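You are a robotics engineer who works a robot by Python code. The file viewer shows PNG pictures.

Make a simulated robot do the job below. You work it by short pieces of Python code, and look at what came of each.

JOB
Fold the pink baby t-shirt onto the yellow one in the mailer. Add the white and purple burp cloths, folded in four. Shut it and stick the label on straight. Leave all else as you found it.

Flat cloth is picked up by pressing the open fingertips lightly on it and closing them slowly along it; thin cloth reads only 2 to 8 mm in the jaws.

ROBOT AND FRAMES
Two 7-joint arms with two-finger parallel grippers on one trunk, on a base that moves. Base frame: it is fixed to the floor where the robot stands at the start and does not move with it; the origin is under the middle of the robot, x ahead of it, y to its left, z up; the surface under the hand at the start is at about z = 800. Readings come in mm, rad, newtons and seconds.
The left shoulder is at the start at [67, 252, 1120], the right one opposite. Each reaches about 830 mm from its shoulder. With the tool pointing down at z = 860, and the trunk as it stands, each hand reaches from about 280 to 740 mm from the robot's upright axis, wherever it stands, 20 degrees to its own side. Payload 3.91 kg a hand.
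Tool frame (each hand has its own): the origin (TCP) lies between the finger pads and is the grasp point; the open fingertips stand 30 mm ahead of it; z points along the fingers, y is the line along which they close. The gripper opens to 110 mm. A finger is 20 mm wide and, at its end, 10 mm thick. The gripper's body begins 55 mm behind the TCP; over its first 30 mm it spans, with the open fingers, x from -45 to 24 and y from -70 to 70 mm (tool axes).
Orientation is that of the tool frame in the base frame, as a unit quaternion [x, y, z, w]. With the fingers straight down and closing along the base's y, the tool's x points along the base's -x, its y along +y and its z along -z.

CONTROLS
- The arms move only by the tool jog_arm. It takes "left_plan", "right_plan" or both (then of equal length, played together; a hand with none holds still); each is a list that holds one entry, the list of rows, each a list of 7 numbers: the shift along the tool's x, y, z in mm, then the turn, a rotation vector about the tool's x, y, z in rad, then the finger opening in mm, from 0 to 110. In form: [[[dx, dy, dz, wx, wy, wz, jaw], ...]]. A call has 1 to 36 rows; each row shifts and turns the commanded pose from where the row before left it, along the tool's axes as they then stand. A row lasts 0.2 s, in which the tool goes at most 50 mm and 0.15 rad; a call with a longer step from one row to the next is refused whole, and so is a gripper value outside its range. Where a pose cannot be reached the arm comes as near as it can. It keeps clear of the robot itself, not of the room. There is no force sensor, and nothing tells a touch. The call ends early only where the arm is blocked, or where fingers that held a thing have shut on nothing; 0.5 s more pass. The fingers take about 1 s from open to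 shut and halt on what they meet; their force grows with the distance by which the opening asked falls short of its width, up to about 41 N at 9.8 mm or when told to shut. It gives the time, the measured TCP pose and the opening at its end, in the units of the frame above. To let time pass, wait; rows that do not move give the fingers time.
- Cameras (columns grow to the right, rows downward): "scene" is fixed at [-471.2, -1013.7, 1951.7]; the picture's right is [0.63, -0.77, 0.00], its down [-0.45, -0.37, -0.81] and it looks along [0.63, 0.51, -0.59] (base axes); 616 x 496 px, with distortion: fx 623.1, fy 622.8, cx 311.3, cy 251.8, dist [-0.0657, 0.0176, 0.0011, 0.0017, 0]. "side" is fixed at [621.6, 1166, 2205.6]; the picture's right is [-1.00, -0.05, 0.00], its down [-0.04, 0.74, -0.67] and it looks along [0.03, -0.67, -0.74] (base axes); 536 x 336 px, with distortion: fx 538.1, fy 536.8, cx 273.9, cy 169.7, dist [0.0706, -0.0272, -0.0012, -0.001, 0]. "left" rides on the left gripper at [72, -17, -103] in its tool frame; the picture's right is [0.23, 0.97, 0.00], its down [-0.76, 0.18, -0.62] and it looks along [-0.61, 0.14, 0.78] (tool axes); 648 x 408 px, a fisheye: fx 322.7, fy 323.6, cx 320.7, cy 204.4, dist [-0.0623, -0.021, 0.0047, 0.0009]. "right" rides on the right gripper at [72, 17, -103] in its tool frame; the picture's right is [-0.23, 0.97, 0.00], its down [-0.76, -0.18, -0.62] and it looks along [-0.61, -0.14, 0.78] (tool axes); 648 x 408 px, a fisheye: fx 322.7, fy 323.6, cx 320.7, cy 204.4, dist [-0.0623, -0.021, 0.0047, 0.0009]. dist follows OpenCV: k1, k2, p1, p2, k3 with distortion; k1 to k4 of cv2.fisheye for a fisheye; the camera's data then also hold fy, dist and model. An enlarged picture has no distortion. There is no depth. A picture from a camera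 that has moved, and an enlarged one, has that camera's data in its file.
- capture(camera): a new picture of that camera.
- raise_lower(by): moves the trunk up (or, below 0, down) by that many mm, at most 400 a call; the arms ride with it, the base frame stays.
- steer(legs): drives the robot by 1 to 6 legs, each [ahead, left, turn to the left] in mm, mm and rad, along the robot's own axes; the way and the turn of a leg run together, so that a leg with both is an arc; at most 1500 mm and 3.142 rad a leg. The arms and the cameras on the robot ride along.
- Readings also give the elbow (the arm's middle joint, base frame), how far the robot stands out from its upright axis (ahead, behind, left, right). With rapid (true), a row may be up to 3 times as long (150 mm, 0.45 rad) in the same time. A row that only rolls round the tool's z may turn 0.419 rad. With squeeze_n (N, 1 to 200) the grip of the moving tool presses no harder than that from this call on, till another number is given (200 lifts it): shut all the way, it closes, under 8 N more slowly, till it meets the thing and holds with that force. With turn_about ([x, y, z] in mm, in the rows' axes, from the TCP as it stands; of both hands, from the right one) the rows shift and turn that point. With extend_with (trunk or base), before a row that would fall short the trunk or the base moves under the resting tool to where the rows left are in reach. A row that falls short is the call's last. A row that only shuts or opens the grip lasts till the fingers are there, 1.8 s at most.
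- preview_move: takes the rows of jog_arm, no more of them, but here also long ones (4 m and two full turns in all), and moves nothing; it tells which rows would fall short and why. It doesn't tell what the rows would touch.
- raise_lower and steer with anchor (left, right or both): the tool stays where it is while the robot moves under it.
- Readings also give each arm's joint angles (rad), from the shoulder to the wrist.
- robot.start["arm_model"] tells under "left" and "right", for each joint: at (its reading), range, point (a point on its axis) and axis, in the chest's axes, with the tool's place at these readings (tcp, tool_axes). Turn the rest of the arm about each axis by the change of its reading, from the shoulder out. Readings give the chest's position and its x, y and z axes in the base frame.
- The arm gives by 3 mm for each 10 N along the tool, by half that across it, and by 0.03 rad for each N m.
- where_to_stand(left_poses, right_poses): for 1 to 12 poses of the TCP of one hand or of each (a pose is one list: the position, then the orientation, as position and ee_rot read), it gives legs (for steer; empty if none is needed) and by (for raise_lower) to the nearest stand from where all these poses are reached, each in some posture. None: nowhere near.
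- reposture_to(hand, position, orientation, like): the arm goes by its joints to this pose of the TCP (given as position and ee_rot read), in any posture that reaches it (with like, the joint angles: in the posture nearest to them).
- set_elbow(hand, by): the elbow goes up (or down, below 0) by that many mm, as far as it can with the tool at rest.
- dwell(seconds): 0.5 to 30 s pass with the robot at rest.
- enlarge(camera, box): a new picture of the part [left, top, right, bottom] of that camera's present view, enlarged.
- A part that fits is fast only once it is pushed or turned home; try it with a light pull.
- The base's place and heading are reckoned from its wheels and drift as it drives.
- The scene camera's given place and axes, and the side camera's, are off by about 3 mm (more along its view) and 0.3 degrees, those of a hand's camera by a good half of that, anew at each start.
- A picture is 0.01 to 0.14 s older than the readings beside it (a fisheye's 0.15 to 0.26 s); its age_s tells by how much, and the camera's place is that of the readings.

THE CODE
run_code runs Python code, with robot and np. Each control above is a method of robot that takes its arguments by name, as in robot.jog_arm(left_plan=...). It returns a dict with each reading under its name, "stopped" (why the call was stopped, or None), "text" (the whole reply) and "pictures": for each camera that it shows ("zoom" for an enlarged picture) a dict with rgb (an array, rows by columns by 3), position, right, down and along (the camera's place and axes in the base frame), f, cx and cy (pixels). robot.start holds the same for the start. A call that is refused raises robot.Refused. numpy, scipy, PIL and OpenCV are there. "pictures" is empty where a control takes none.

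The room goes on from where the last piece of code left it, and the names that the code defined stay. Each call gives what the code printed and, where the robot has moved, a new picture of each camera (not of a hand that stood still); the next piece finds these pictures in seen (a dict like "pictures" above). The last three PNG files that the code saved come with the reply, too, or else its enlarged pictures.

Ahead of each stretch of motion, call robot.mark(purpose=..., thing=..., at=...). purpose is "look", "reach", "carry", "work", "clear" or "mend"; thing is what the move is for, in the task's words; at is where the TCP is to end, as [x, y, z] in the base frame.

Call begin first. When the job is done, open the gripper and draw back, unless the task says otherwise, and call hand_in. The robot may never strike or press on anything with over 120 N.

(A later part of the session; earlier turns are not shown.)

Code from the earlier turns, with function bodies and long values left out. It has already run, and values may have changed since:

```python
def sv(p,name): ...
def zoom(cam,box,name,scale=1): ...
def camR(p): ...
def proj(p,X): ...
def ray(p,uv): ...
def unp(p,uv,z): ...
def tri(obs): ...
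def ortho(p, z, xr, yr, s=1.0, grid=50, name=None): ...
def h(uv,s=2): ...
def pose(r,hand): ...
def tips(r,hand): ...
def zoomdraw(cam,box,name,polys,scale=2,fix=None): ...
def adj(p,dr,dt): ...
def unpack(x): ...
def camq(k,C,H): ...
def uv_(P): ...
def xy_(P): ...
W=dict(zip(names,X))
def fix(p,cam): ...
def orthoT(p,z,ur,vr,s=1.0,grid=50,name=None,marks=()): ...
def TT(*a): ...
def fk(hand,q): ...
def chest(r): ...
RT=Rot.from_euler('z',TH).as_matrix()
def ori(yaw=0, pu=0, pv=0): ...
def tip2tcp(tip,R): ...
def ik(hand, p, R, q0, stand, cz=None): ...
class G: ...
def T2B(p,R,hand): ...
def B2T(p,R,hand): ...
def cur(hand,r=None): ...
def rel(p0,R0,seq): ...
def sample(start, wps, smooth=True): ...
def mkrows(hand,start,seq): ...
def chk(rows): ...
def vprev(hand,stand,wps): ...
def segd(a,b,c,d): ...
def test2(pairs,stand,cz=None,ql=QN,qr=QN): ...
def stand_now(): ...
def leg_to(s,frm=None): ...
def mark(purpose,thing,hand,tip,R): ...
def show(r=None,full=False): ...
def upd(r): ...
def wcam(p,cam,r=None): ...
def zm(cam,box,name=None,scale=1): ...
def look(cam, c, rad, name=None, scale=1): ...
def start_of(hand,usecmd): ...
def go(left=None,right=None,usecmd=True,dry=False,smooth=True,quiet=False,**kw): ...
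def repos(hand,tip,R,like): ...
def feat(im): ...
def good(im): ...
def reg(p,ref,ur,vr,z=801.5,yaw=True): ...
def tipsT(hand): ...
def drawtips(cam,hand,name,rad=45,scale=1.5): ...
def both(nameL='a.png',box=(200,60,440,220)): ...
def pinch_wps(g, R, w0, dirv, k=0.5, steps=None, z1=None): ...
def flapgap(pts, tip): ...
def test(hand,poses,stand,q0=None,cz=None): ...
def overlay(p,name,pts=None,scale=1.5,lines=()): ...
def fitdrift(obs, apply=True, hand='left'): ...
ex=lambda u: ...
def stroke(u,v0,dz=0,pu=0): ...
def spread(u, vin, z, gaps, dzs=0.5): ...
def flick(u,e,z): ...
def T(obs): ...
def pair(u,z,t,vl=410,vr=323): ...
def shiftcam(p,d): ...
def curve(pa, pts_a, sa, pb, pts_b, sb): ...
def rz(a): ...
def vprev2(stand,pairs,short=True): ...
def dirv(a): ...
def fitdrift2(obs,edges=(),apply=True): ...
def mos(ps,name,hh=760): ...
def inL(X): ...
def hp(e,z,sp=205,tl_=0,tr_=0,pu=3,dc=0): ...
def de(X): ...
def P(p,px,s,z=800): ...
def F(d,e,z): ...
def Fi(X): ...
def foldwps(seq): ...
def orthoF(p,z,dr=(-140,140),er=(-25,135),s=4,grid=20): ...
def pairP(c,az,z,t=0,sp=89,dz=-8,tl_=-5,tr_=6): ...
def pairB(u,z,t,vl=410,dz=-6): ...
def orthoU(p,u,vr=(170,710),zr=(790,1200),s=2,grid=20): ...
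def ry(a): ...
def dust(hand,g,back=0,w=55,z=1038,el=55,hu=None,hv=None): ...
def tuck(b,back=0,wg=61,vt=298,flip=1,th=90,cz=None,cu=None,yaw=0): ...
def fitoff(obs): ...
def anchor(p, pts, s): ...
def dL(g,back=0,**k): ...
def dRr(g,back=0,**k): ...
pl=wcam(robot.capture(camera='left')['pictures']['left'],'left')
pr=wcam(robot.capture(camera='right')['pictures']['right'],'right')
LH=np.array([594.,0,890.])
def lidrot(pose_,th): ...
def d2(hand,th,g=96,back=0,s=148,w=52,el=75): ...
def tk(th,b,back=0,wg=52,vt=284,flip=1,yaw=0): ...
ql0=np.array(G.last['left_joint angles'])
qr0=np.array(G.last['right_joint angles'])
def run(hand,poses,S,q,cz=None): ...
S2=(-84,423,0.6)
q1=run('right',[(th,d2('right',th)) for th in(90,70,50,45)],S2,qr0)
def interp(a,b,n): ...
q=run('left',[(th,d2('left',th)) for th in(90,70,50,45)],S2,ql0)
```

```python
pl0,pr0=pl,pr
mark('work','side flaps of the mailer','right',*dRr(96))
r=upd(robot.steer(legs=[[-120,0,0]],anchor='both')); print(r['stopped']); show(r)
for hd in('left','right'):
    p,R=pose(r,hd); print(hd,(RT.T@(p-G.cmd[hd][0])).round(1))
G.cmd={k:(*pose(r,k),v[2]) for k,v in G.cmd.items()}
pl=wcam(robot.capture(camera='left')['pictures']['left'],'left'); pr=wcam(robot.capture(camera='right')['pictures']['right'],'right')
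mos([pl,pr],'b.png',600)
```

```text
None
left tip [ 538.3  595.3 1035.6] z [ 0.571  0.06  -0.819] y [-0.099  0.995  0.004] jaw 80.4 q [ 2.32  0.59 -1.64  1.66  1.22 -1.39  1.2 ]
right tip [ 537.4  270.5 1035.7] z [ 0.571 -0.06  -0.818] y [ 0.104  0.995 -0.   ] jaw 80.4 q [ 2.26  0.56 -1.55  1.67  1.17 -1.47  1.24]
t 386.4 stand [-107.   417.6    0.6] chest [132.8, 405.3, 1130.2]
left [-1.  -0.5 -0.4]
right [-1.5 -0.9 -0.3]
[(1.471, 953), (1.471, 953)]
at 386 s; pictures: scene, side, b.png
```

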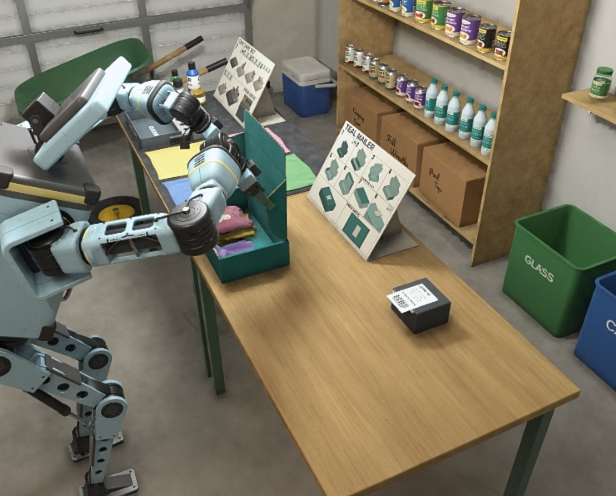

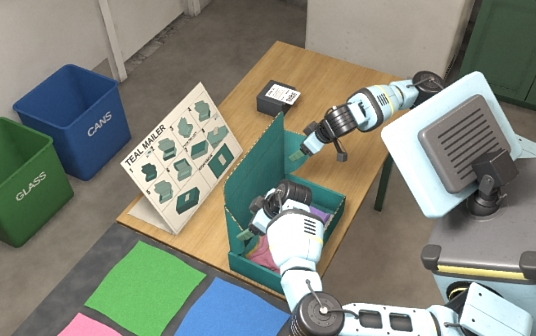

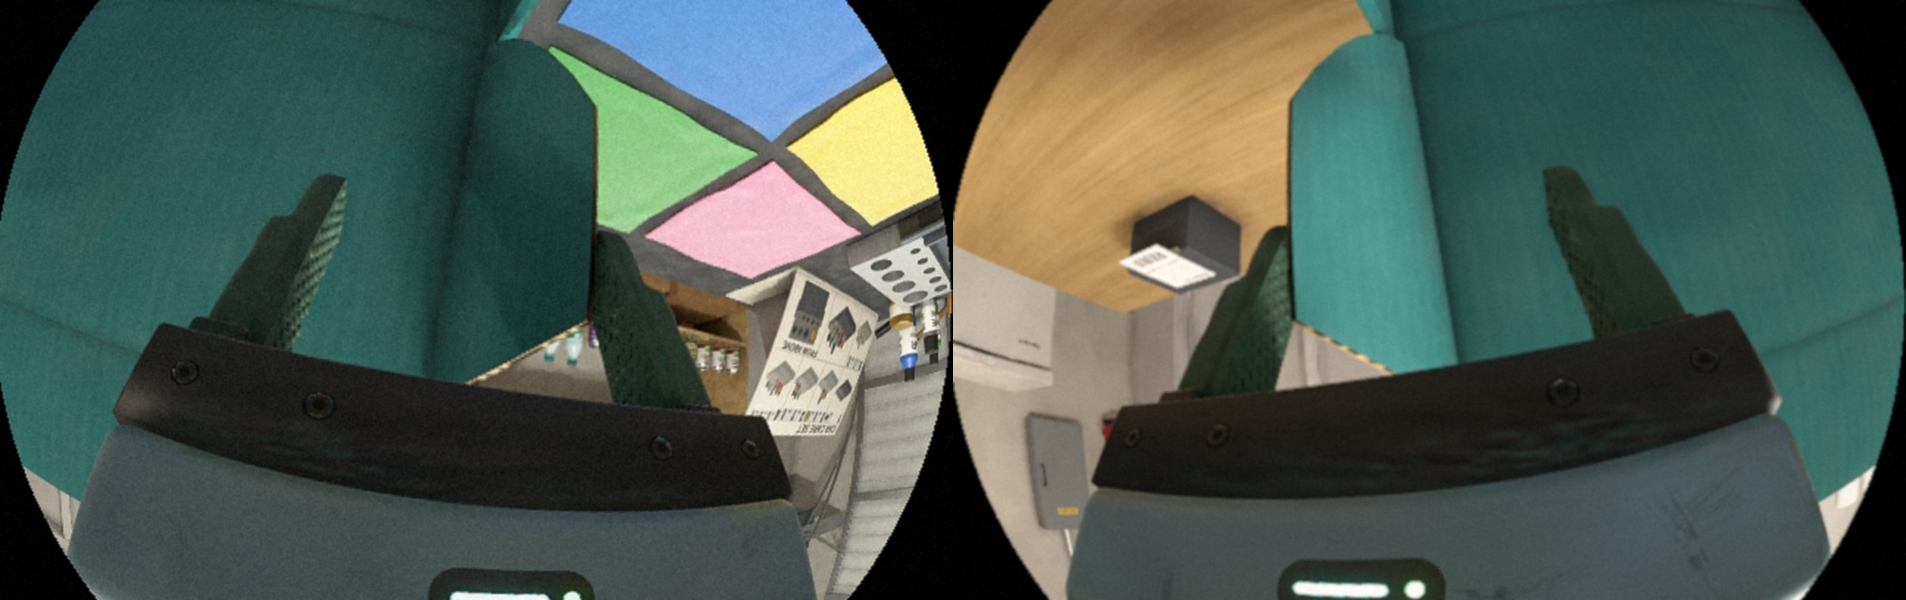

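```python
mark('reach','side flaps of the mailer','right',*d2('right',90))
L=[(*d2('left',90),14,4),(*d2('left',90),0,1)]; Rr=[(*d2('right',90),14,4),(*d2('right',90),0,1)]
r=go(left=L,right=Rr,dry=True)
if 'every row' in r['text']:
    r=go(left=L,right=Rr,squeeze_n=12)
    pl=wcam(robot.capture(camera='left')['pictures']['left'],'left'); pr=wcam(robot.capture(camera='right')['pictures']['right'],'right')
    a=zm('side',(190,70,340,290),'s1.png',2.5)
    b=zm('scene',(175,100,315,290),'s2.png',1.8)
    mos([pl,pr],'b.png',600)
```

```text
left 5 rows, max step (np.float64(4.6), np.float64(0.087))
right 5 rows, max step (np.float64(4.8), np.float64(0.088))
every row is in reach
left tip [ 541.5  596.2 1038.6] z [ 0.257  0.031 -0.966] y [-0.106  0.994  0.003] jaw 2.4 q [ 2.3   0.44 -1.57  1.27  1.54 -1.58  0.91]
right tip [ 542.   270.8 1037.8] z [ 0.257 -0.03  -0.966] y [ 0.1    0.995 -0.005] jaw 2.4 q [ 2.25  0.41 -1.48  1.27  1.47 -1.64  0.96]
t 391.8 stand [-107.   417.6    0.6] chest [132.6, 405.4, 1130.2]
left meas-cmd [-0.8  0.1  0.6] [0.003 0.    0.001]
right meas-cmd [-0.2 -0.2 -0.2] [-0.005  0.001  0.005]
[(1.471, 953), (1.471, 953)]
at 392 s; pictures: scene, right, left, side, s1.png, s2.png, b.png
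```

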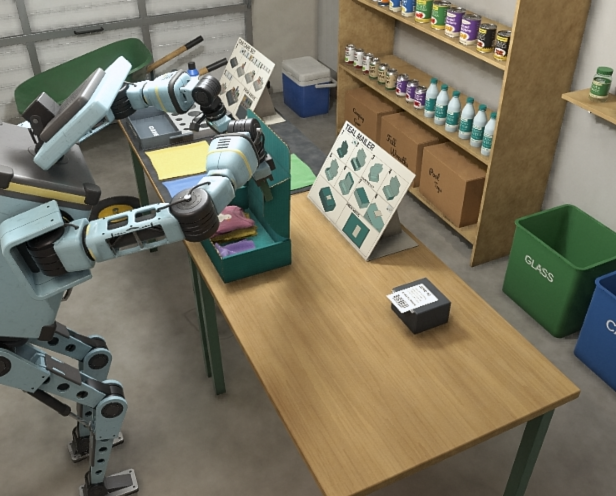

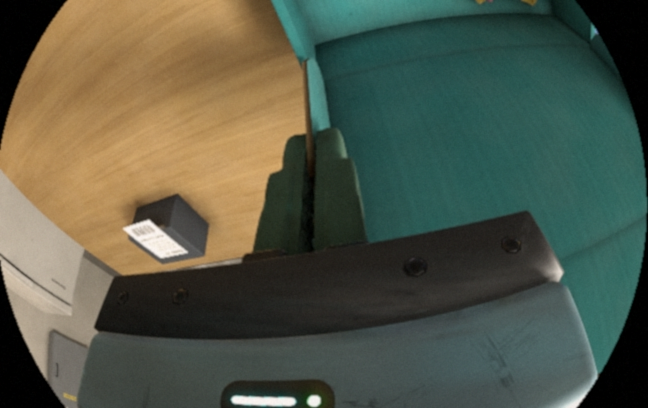

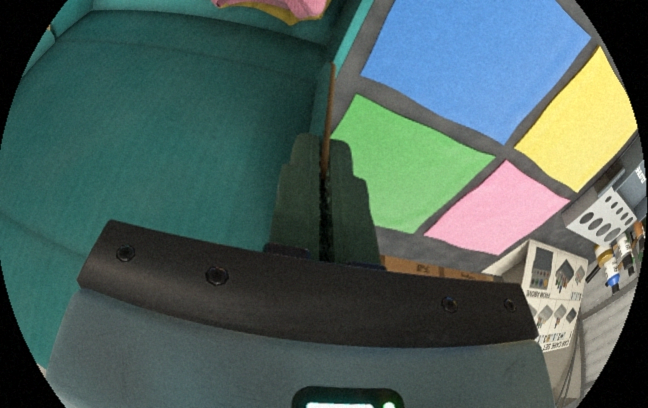

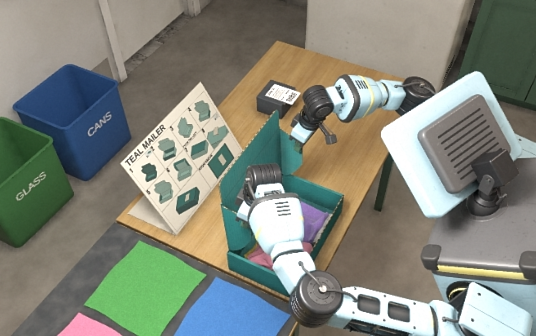

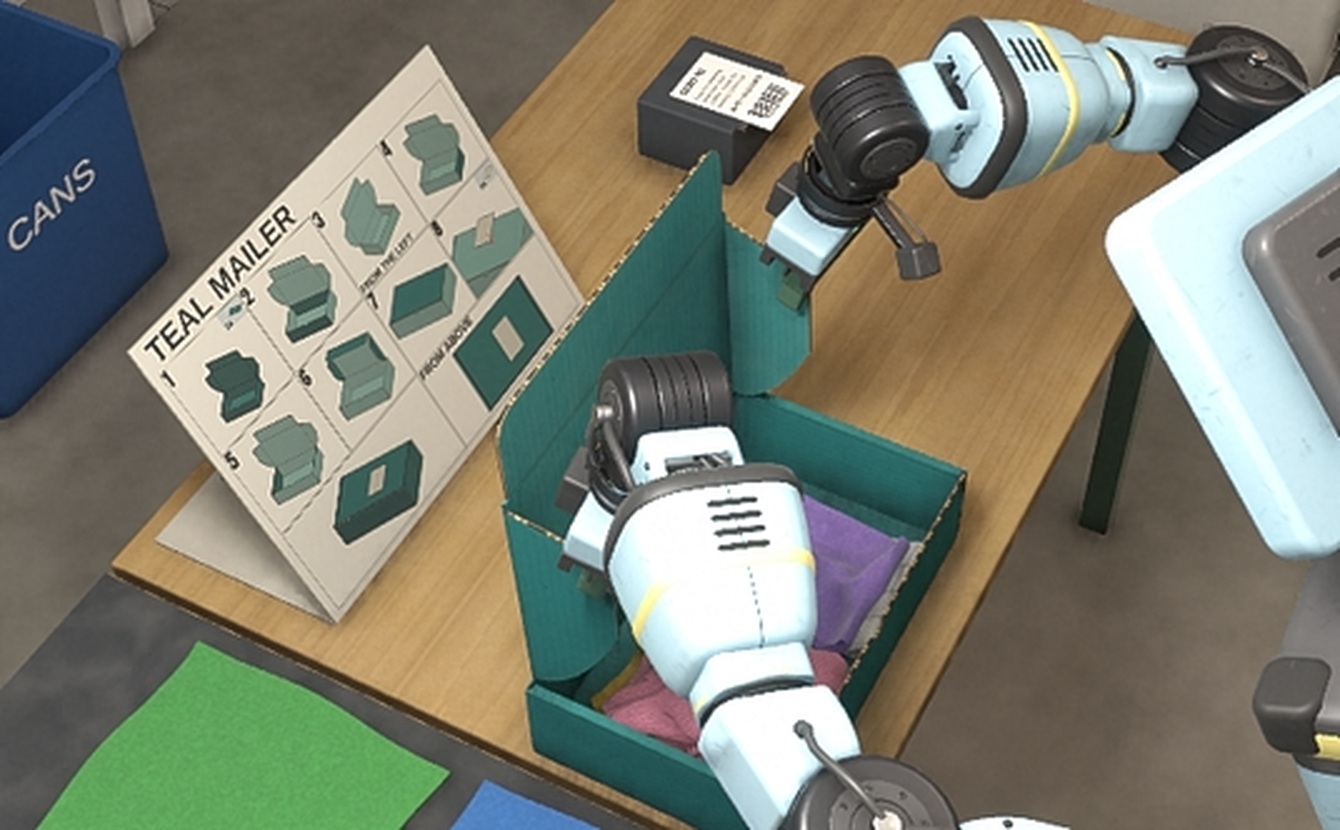

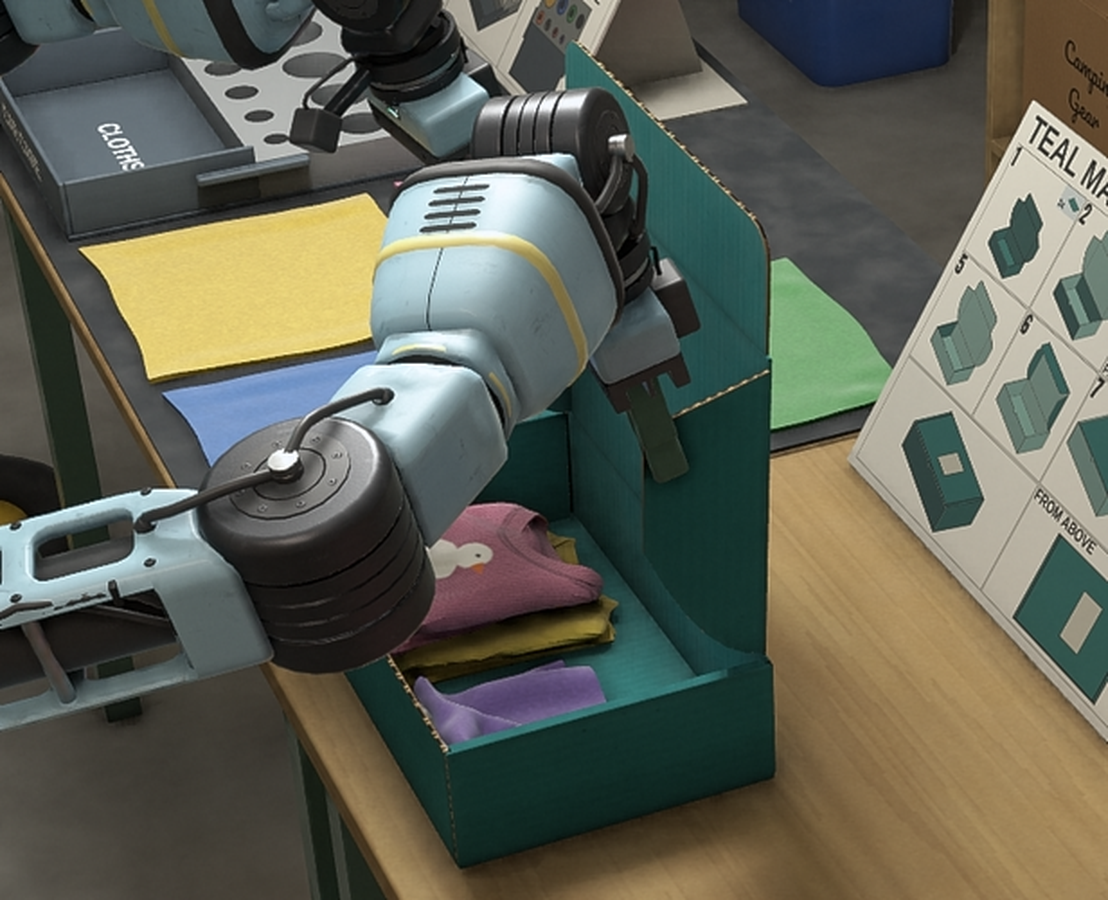

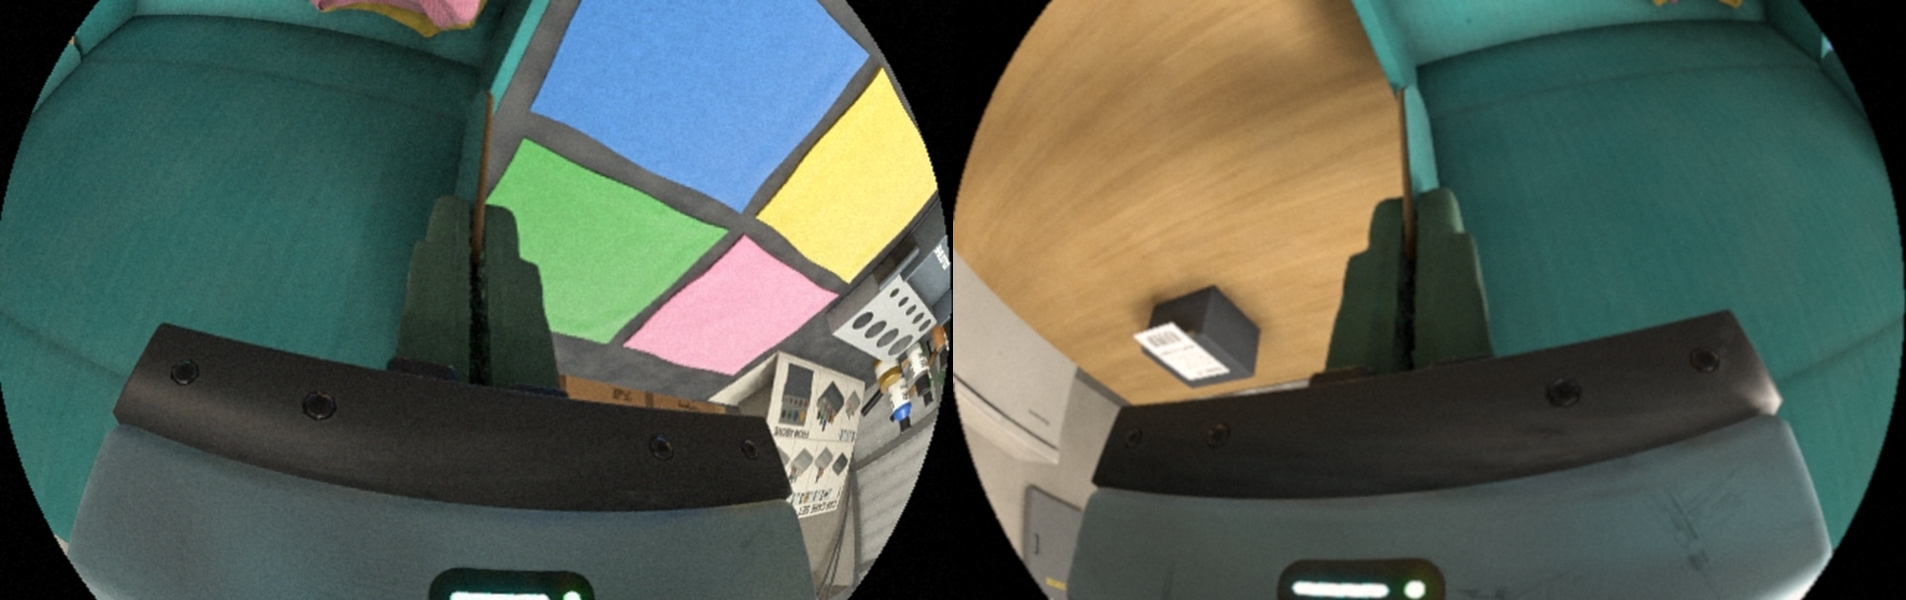

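```python
print({k:np.round(v,1) for k,v in W.items() if k[0] in 'bl'})
sA=zm('side',(215,105,350,290),'s1.png',2.6)
sB=zm('scene',(195,105,305,290),'s2.png',2.2)
zr=zm('right',(250,0,400,130),'s3.png',1.5)
```

```text
{'lab_fl': array([ 739.1, -411.5,  873.9]), 'lab_fr': array([ 707.5, -480.5,  874.5]), 'lab_nl': array([ 635.7, -363.5,  873.1]), 'lab_nr': array([ 603.7, -433. ,  873.6]), 'b_fr': array([455. ,  79.7, 890.5]), 'b_br': array([648.6, -12.2, 889.9]), 'b_br0': array([647.4, -12.8, 799.9]), 'b_fl': array([604.5, 398.4, 889. ]), 'lidR': array([ 653.4,    1.3, 1098. ]), 'lidL': array([ 791.5,  299.7, 1095.2]), 'b_bl': array([797.6, 308.4, 889.5]), 'b_fl0': array([605.4, 398. , 799.5]), 'b_bl0': array([797.1, 308.6, 799.5])}
at 392 s; pictures: s1.png, s2.png, s3.png
```

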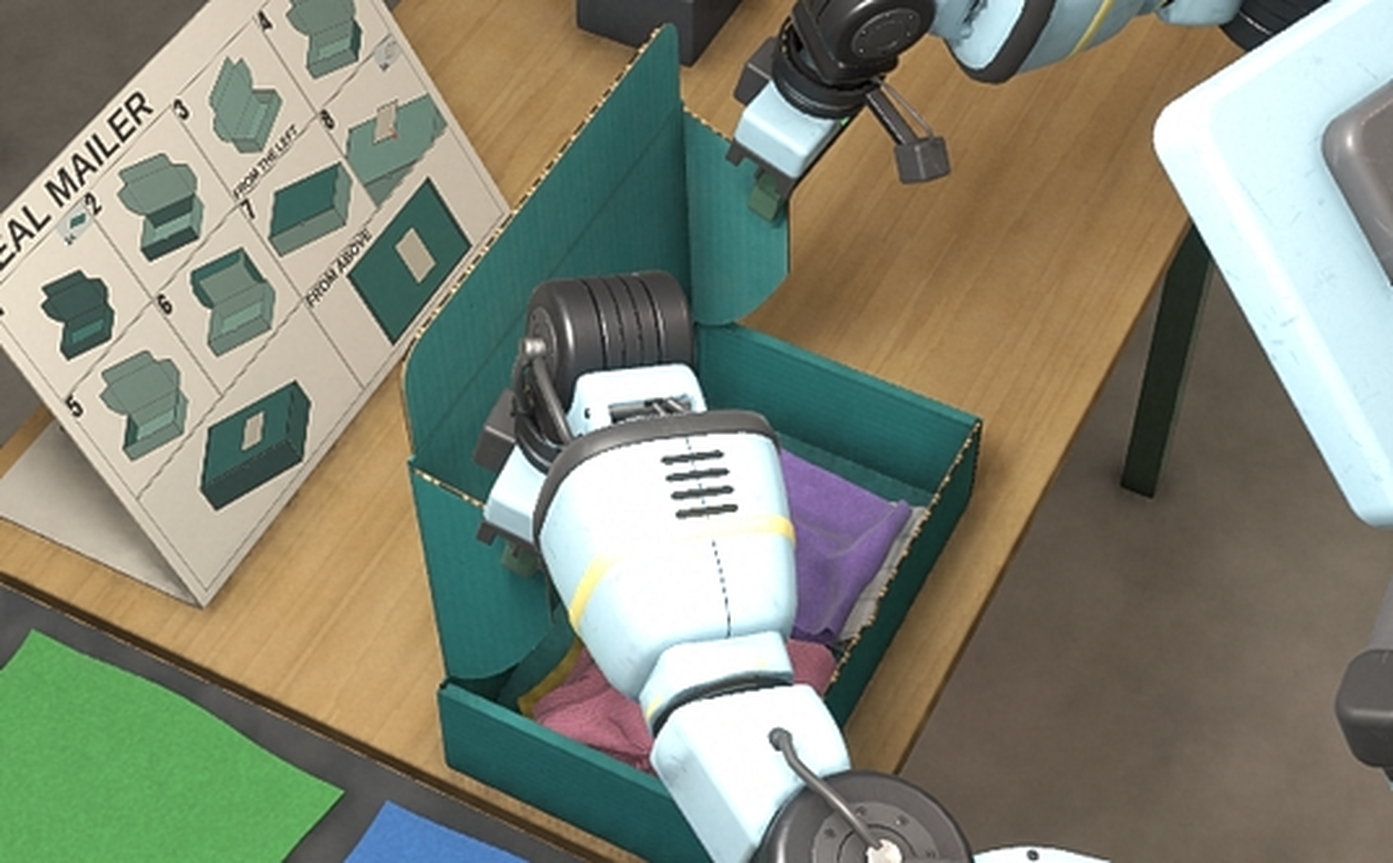

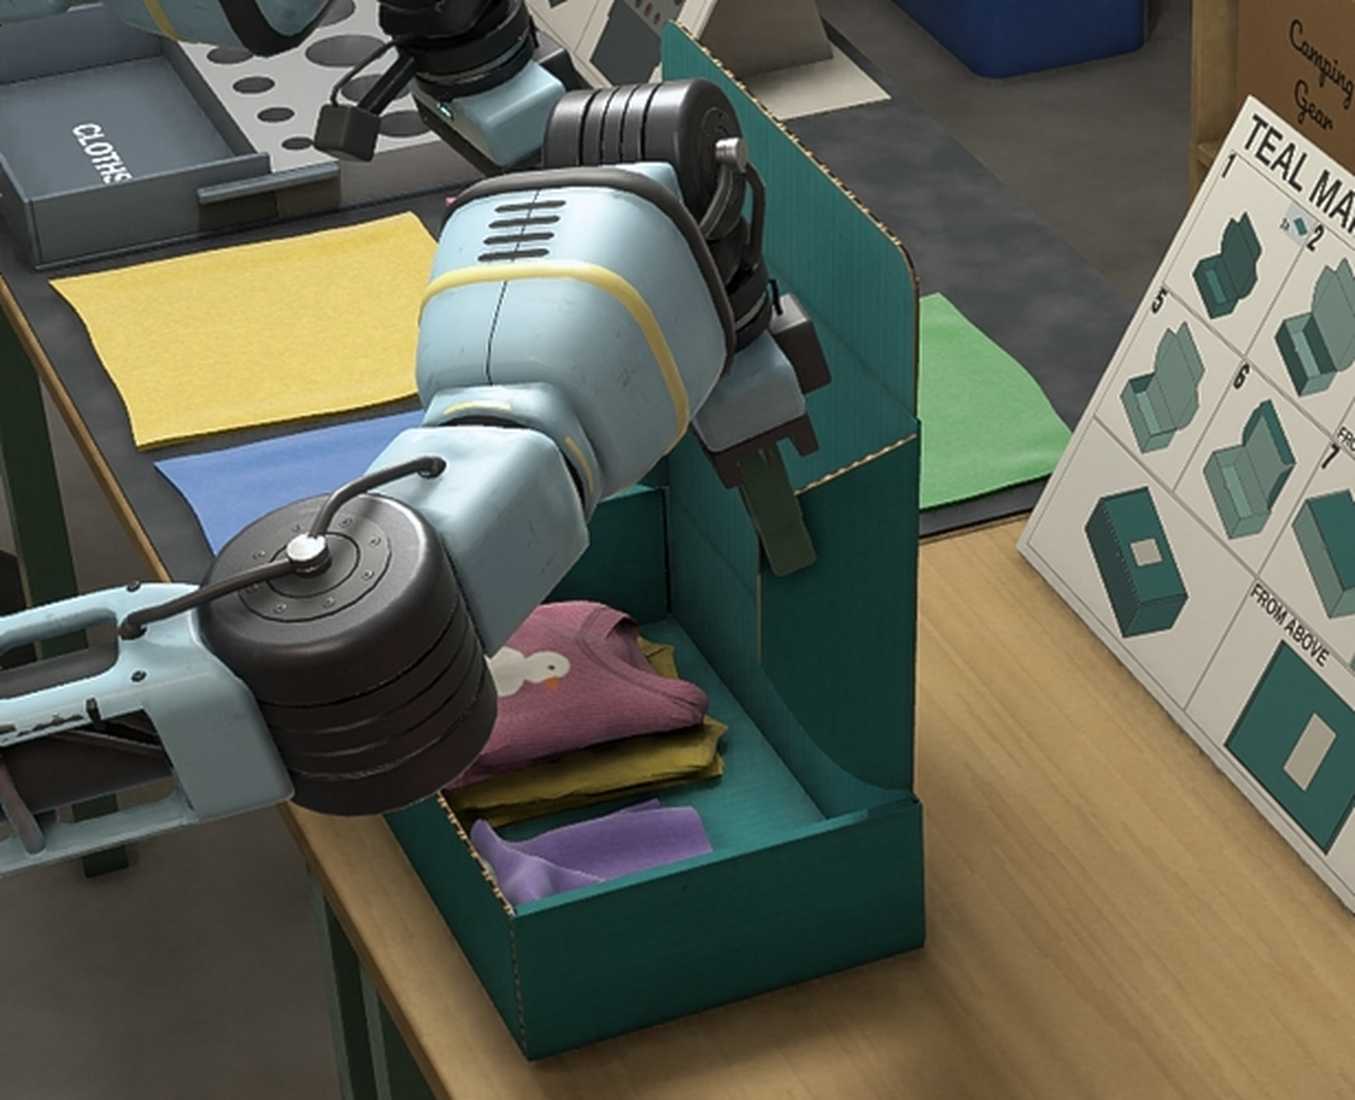

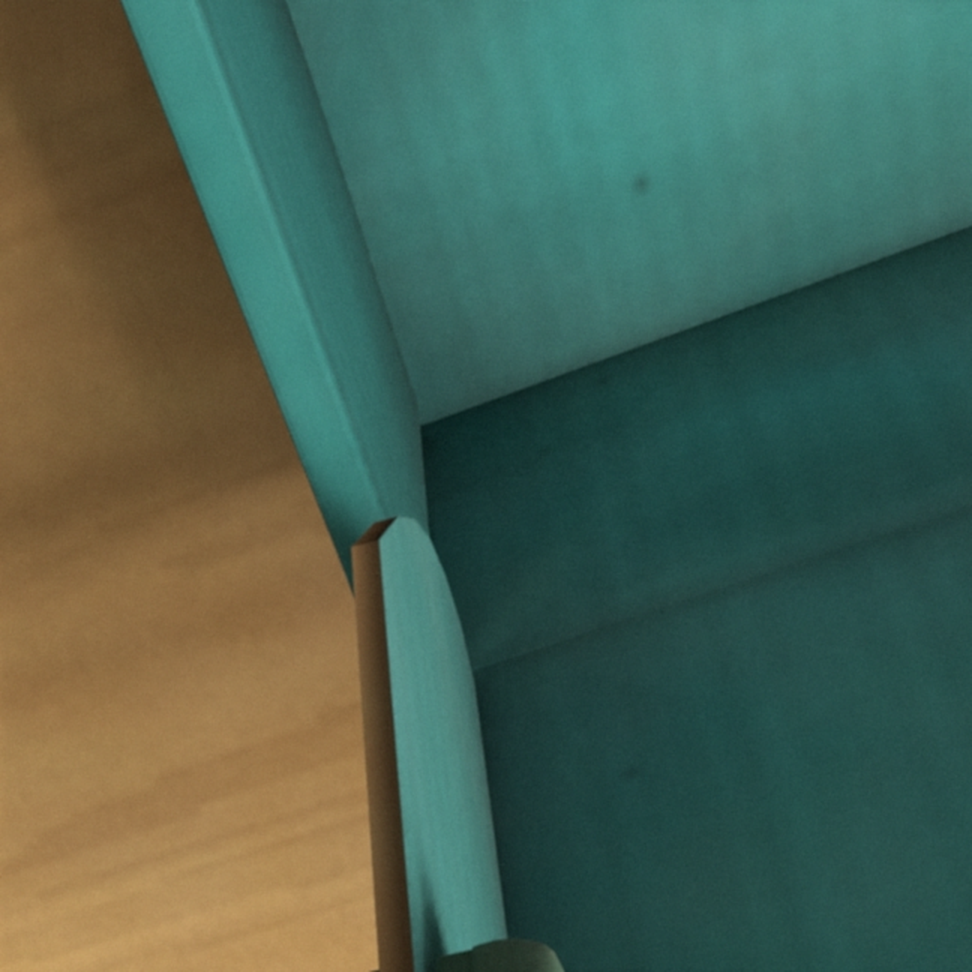

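```python
print('b_fr',T([(sA,h((981,418),2.6)),(sB,h((515,916),2.2))]))
print('crease R',T([(sA,h((682,100),2.6)),(sB,h((920,420),2.2))]))
for n,p,px,s,z in [('b_fr',sB,(515,916),2.2,890),('b_br',sB,(920,800),2.2,890),('b_fr0',sB,(530,1061),2.2,799),('b_br0',sB,(925,945),2.2,799),('b_bl',sA,(438,688),2.6,890),('b_bl0',sA,(448,767),2.6,799),('creL',sA,(410,460),2.6,1098),('creR',sA,(682,100),2.6,1098)]:
    print(n,P(p,px,s,z).round(1))
print('hinge in right cam',[P(zr,px,1.5,890).round(1) for px in((476,670),(700,600),(970,511))])
print('floor/back in right cam',[P(zr,px,1.5,802).round(1) for px in((422,425),(700,325),(970,227))])
print('wall top inner',[P(zr,px,1.5,888).round(1) for px in((200,0),(290,250),(380,500))],'outer',[P(zr,px,1.5,888).round(1) for px in((122,0),(240,300),(350,590))])
def onplane(p,px,s,p0,n):
    a=P(p,px,s,800); b=P(p,px,s,900); d=b-a; t=np.dot(np.array(p0)-a,n)/np.dot(d,n); return a+t*d
g=np.radians(96); n_=np.array([-np.cos(g),np.sin(g),0])
for px in((920,420),(916,435),(797,494),(757,560),(760,662),(800,722),(850,772),(905,790)):
    print(px,onplane(sB,px,2.2,(606,277,1098),n_).round(1))
zl=zm('left',(240,0,380,130),'s3.png',1.5)
```

```text
b_fr (array([384., 265., 890.]), array([0.4, 0.4]))
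crease R (array([ 608.,  278., 1099.]), array([0.2, 0.2]))
b_fr [384.1 265.5 890. ]
b_br [598.4 268.6 890. ]
b_fr0 [384.1 267.5 799. ]
b_br0 [598.6 268.  799. ]
b_bl [597.8 622.  890. ]
b_bl0 [597.  622.4 799. ]
creL [ 607.5  609.9 1098. ]
creR [ 608.1  277.5 1098. ]
hinge in right cam [array([596.1, 265.8, 890. ]), array([596.9, 303.8, 890. ]), array([597.2, 347. , 890. ])]
floor/back in right cam [array([594.9, 260.5, 802. ]), array([595.5, 316.7, 802. ]), array([595.9, 367.5, 802. ])]
wall top inner [array([499.4, 261.1, 888. ]), array([528.6, 260.8, 888. ]), array([565. , 260.4, 888. ])] outer [array([496.2, 252.1, 888. ]), array([532.1, 251.8, 888. ]), array([576.9, 250.8, 888. ])]
(920, 420) [ 607.5  276.8 1099.9]
(916, 435) [ 605.3  277.1 1092.3]
(797, 494) [ 546.4  283.3 1072.2]
(757, 560) [ 525.4  285.5 1040.5]
(760, 662) [524.  285.6 983.5]
(800, 722) [542.2 283.7 944.4]
(850, 772) [566.4 281.2 908.9]
(905, 790) [594.5 278.2 891.3]
at 392 s; pictures: s3.png
```

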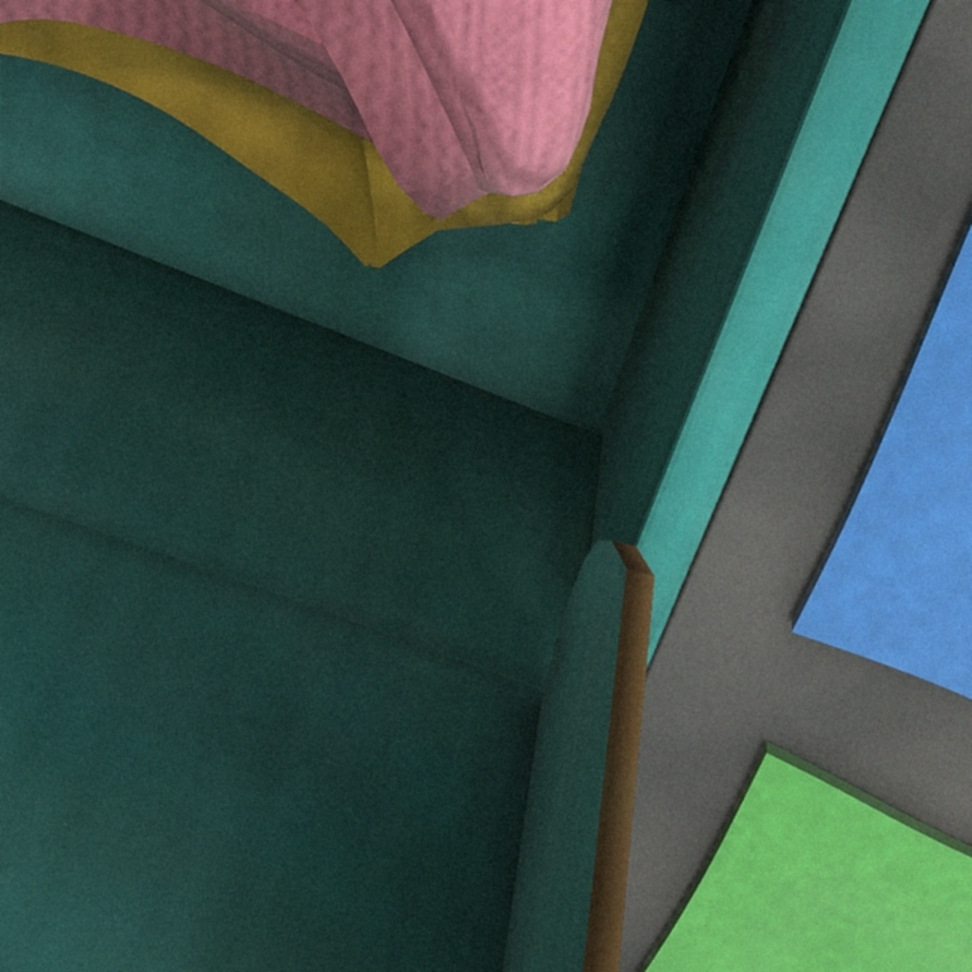

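```python
print('hinge in left cam',[P(zl,px,1.5,890).round(1) for px in((5,498),(300,607),(540,697))])
print('floor/back',[P(zl,px,1.5,802).round(1) for px in((0,199),(300,316),(600,433))])
print('wall top inner',[P(zl,px,1.5,888).round(1) for px in((850,0),(740,285),(640,540))],'outer',[P(zl,px,1.5,888).round(1) for px in((930,0),(790,325),(650,668))])
# hands now: rotate the present grips about the measured hinge
LH=np.array([598.,0,890.])
gripL=start_of('left',True)[:2]; gripR=start_of('right',True)[:2]
def pull(g,th,back=0): 
    tip,R=g; Rr=ry(-(93-th)); R2=Rr@R; return LH+Rr@(np.array(tip)-LH)-back*R2[:,2],R2
ths=[85,75,65,55,45]
L=[(*pull(gripL,t),0,2) for t in ths]; Rr=[(*pull(gripR,t),0,2) for t in ths]
r=go(left=L,right=Rr,dry=True); print(L[-1][0],L[-1][1][:,2])
```

```text
hinge in left cam [array([593.3, 517.5, 890. ]), array([594.5, 562.8, 890. ]), array([595.8, 602.7, 890. ])]
floor/back [array([592.2, 495.3, 802. ]), array([592.6, 549.3, 802. ]), array([593. , 607.9, 802. ])]
wall top inner [array([497. , 609.1, 888. ]), array([529.9, 609.1, 888. ]), array([567.1, 608.9, 888. ])] outer [array([493.8, 618. , 888. ]), array([532.1, 617.4, 888. ]), array([585.9, 617.8, 888. ])]
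left 10 rows, max step (np.float64(16.8), np.float64(0.087))
right 10 rows, max step (np.float64(16.8), np.float64(0.087))
every row is in reach
[450.7339 596.0645 947.6269] [ 0.8901  0.0271 -0.455 ]
at 392 s; pictures: scene, side
```

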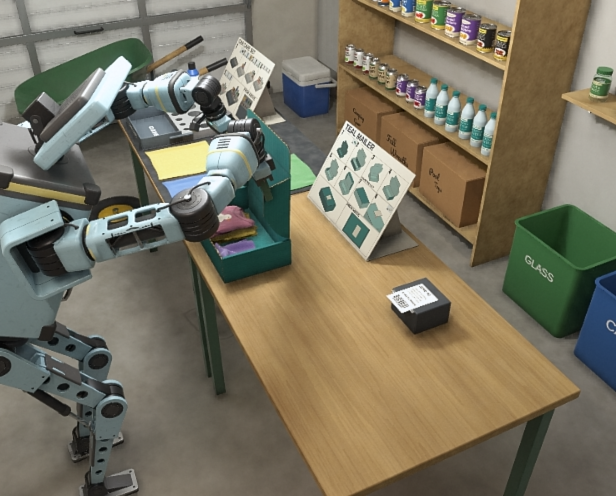

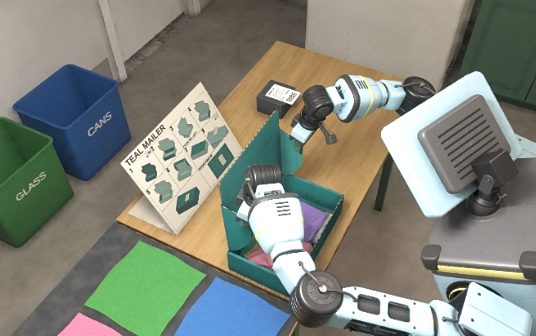

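```python
LH=np.array([597.3,0,890.])
ths=[87,77,65,53,42]
L=[(*pull(gripL,t),0,2) for t in ths]; Rr=[(*pull(gripR,t),0,2) for t in ths]
mark('work','lid of the mailer','right',*pull(gripR,42))
r=go(left=L,right=Rr,dry=True)
if 'every row' in r['text']:
    r=go(left=L,right=Rr)
    pl=wcam(robot.capture(camera='left')['pictures']['left'],'left'); pr=wcam(robot.capture(camera='right')['pictures']['right'],'right')
    sA=zm('side',(215,115,350,290),'s1.png',2.6)
    sB=zm('scene',(185,140,305,290),'s2.png',2.0)
    mos([pl,pr],'b.png',600)
```

```text
left 10 rows, max step (np.float64(20.0), np.float64(0.105))
right 10 rows, max step (np.float64(20.0), np.float64(0.105))
every row is in reach
left tip [446.9 596.1 940.8] z [ 0.914  0.025 -0.405] y [-0.063  0.995 -0.081] jaw 2.6 q [ 2.02  0.78 -1.88  2.3   0.17 -1.48  1.87]
right tip [448.  270.7 941. ] z [ 0.916 -0.035 -0.4  ] y [0.068 0.995 0.07 ] jaw 2.9 q [ 1.98  0.7  -1.83  2.29  0.17 -1.58  1.86]
t 394.2 stand [-107.   417.6    0.6] chest [132.2, 405.6, 1132.9]
left meas-cmd [-0.8  0.1  0.4] [ 0.001 -0.003 -0.002]
right meas-cmd [ 0.2 -0.2  0.4] [-0.011 -0.008 -0.003]
[(1.471, 953), (1.471, 953)]
at 394 s; pictures: scene, right, left, side, s1.png, s2.png, b.png
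```

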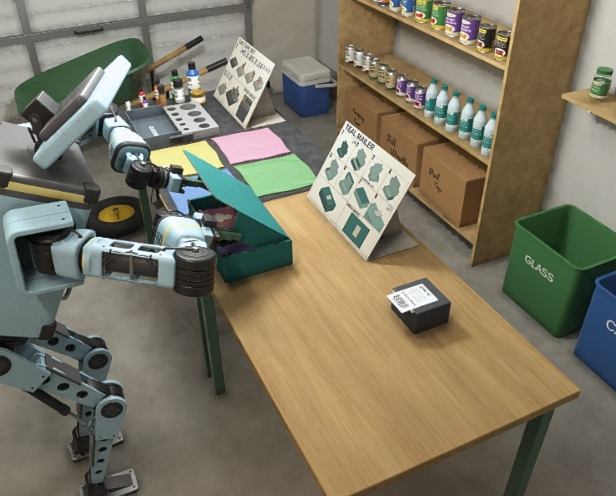

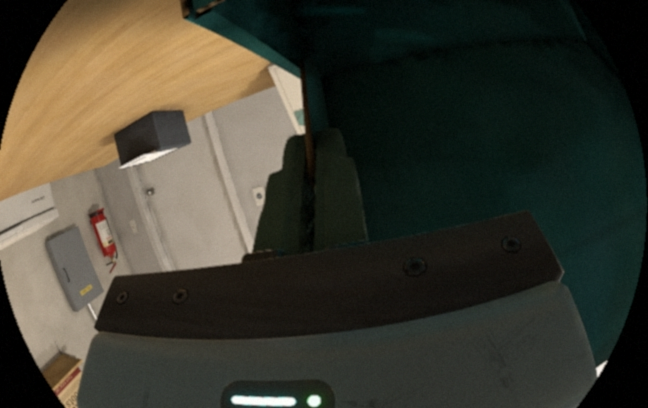

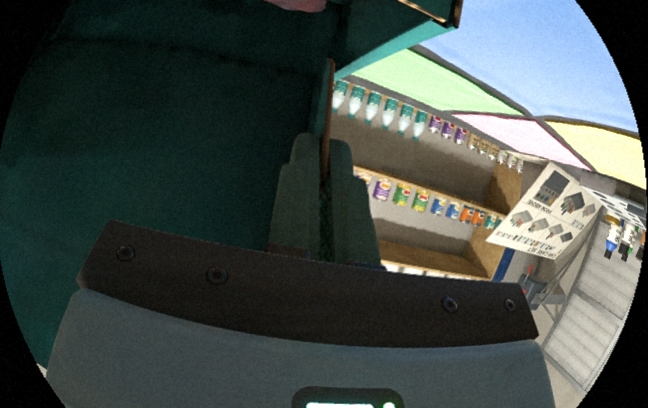

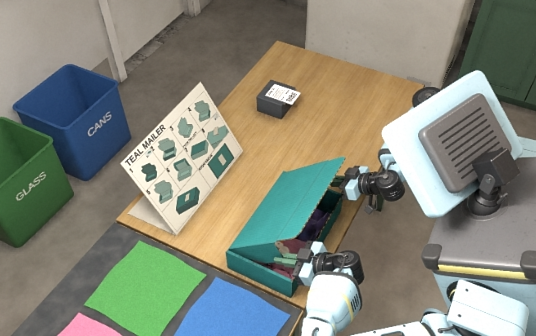

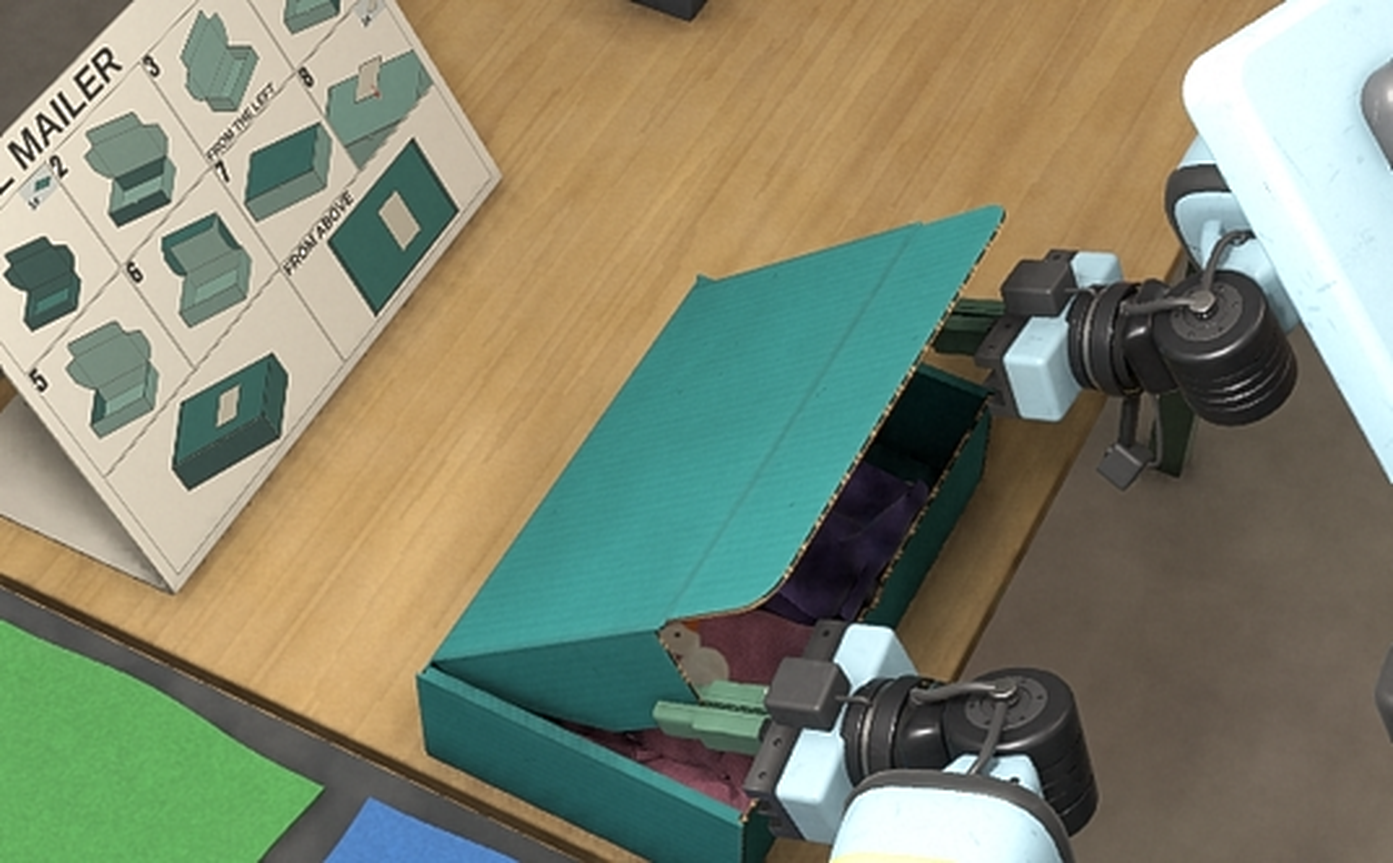

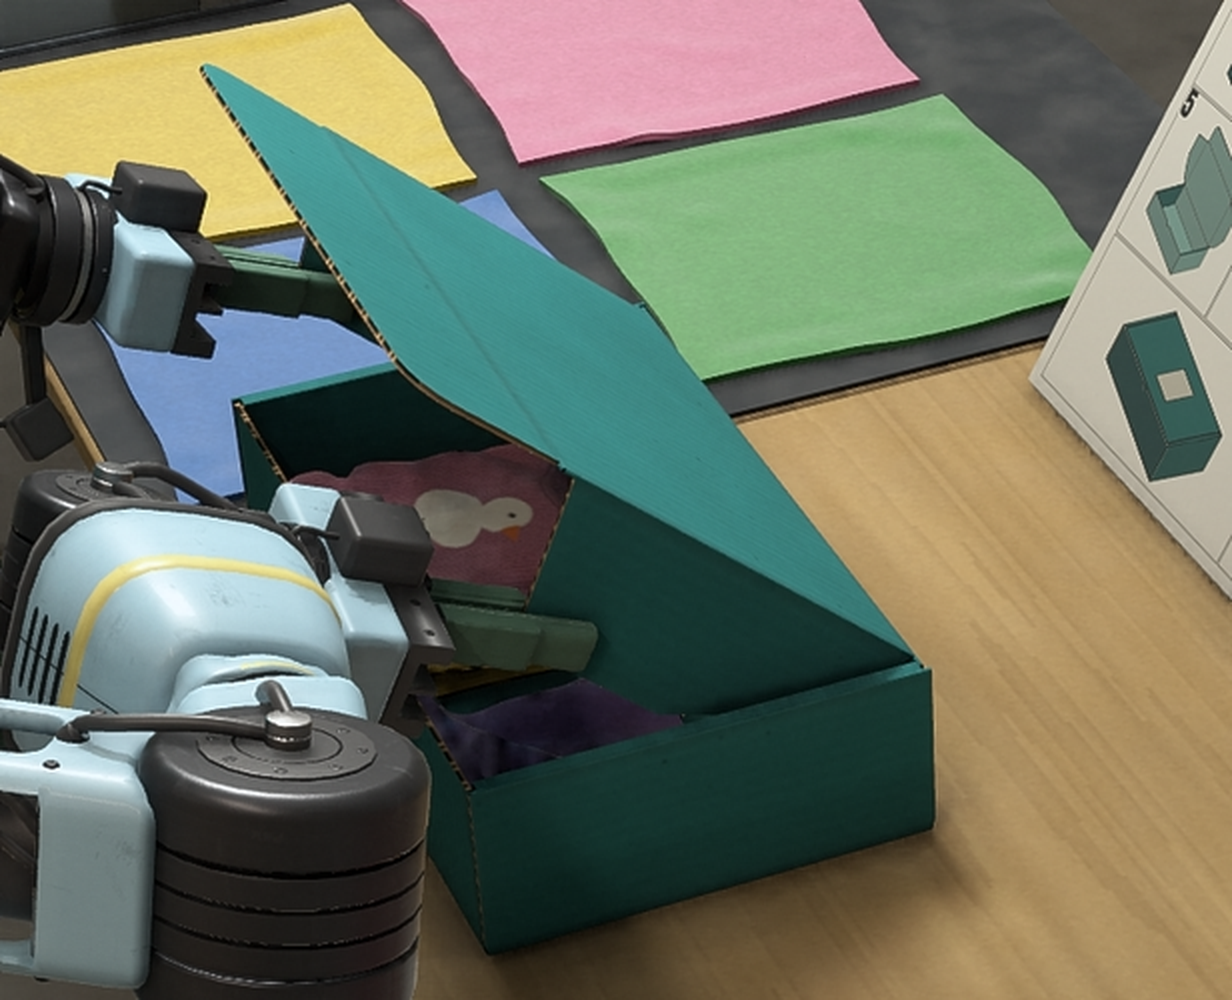

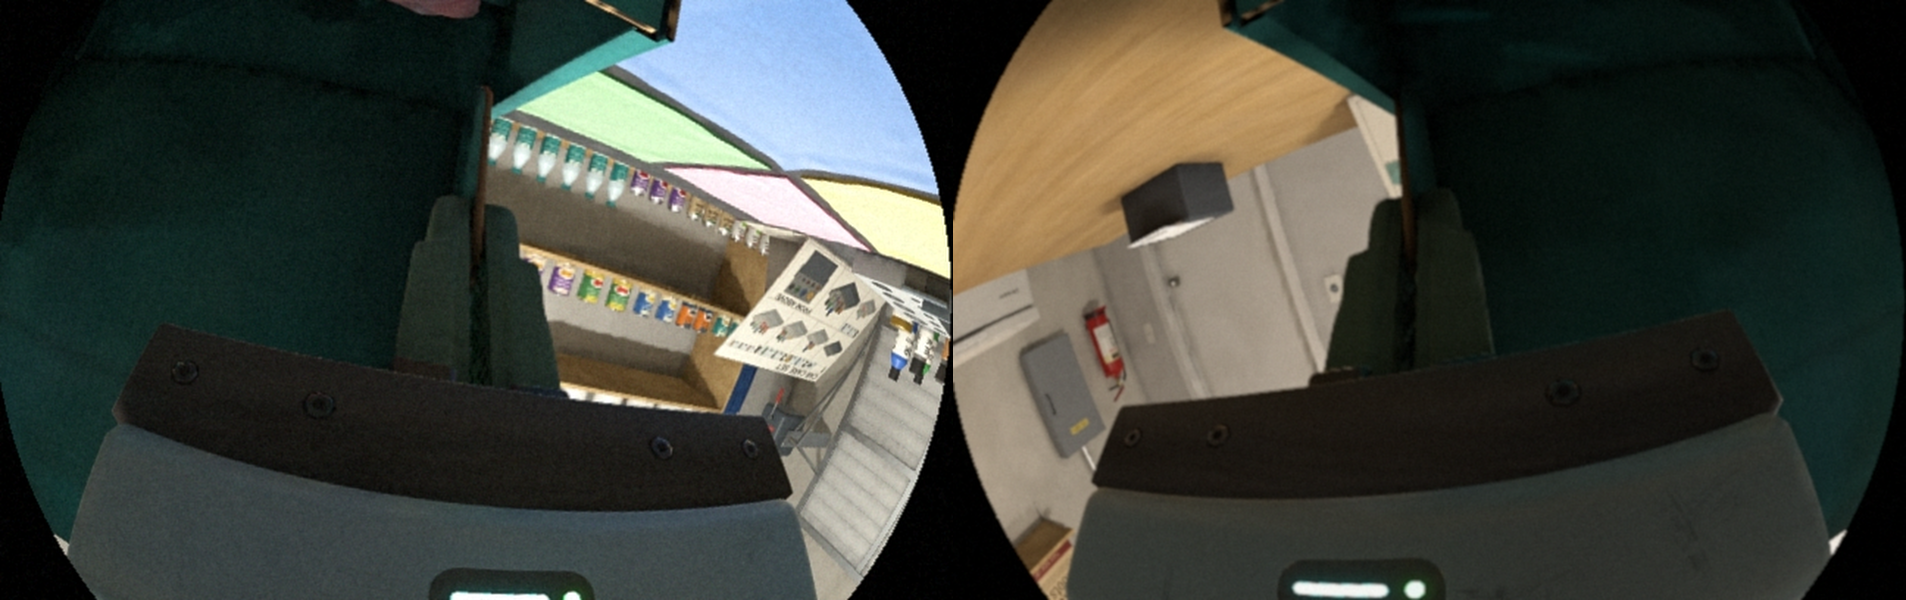

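```python
cR=T([(sA,h((920,224),2.6)),(sB,h((561,468),2.0))]); cL=T([(sA,h((668,622),2.6)),(sB,h((330,130),2.0))]); print(cR,cL)
for n,p,px,s,z in [('b_fr',sB,(472,793),2.,890),('b_br',sB,(930,672),2.,890),('b_fr0',sB,(490,953),2.,799),('b_br0',sB,(934,827),2.,799),('b_fl',sB,(235,402),2.,890),('b_bl',sA,(418,678),2.6,890),('b_bl0',sA,(428,753),2.6,799),('b_fl s',sA,(745,830),2.6,890)]:
    print(n,P(p,px,s,z).round(1))
c0=cR[0]; th=np.arctan2(c0[2]-892,598-c0[0]); print(np.degrees(th),np.hypot(c0[2]-892,598-c0[0]))
e=np.array([-np.cos(th),0,np.sin(th)]); nn=np.array([np.sin(th),0,np.cos(th)])
for px in((556,463),(500,434),(440,403),(412,381),(392,355),(300,218),(203,72)):
    q=onplane(sB,px,2.0,c0,nn); print(px,q.round(1),'w',((q-c0)@e).round(1))
for px in((1003,210),(930,340),(800,560),(770,596),(740,612),(680,620)):
    q=onplane(sA,px,2.6,c0,nn); print(px,q.round(1),'w',((q-c0)@e).round(1))
g=np.radians(6); nf=np.array([0,1.,0])*np.cos(g)+nn*np.sin(g)
for px in((572,478),(550,545),(527,608)):
    q=onplane(sB,px,2.0,c0,nf); print('bevel',px,q.round(1),'s-sc',((q-c0)@e).round(1),'w',(-(q-c0)@nn).round(1))
z1=zm('scene',(215,195,260,245),'s1.png',1.5); z2=zm('side',(275,225,320,275),'s2.png',1.8)
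```

```text
(array([ 443.,  278., 1031.]), array([0.8, 0.8])) (array([ 446.,  605., 1031.]), array([1.5, 1.5]))
b_fr [386.3 264.6 890. ]
b_br [599.2 260.5 890. ]
b_fr0 [387.5 268.1 799. ]
b_br0 [601.3 265.7 799. ]
b_fl [387.4 619.1 890. ]
b_bl [600.5 623.3 890. ]
b_bl0 [603.3 618.8 799. ]
b_fl s [385.6 623.8 890. ]
41.88493524009451 208.1970220728433
(556, 463) [ 441.5  280.3 1032.3] w 2.0
(500, 434) [ 418.8  280.3 1052.7] w 32.5
(440, 403) [ 395.1  280.1 1074. ] w 64.4
(412, 381) [ 387.3  290.2 1081. ] w 74.9
(392, 355) [ 385.9  311.3 1082.2] w 76.7
(300, 218) [ 387.   440.3 1081.2] w 75.2
(203, 72) [ 389.1  595.7 1079.4] w 72.5
(1003, 210) [ 391.4  285.7 1077.3] w 69.3
(930, 340) [ 387.5  400.1 1080.8] w 74.6
(800, 560) [ 385.5  570.7 1082.6] w 77.3
(770, 596) [ 390.5  595.4 1078.1] w 70.5
(740, 612) [ 402.9  604.5 1066.9] w 53.8
(680, 620) [ 437.9  604.2 1035.5] w 6.8
bevel (572, 478) [ 447.2  278.2 1024.6] s-sc -7.4 w 2.0
bevel (550, 545) [436.1 281.5 992.5] s-sc -20.6 w 33.3
bevel (527, 608) [424.5 284.7 962. ] s-sc -32.3 w 63.8
at 394 s; pictures: s1.png, s2.png
```

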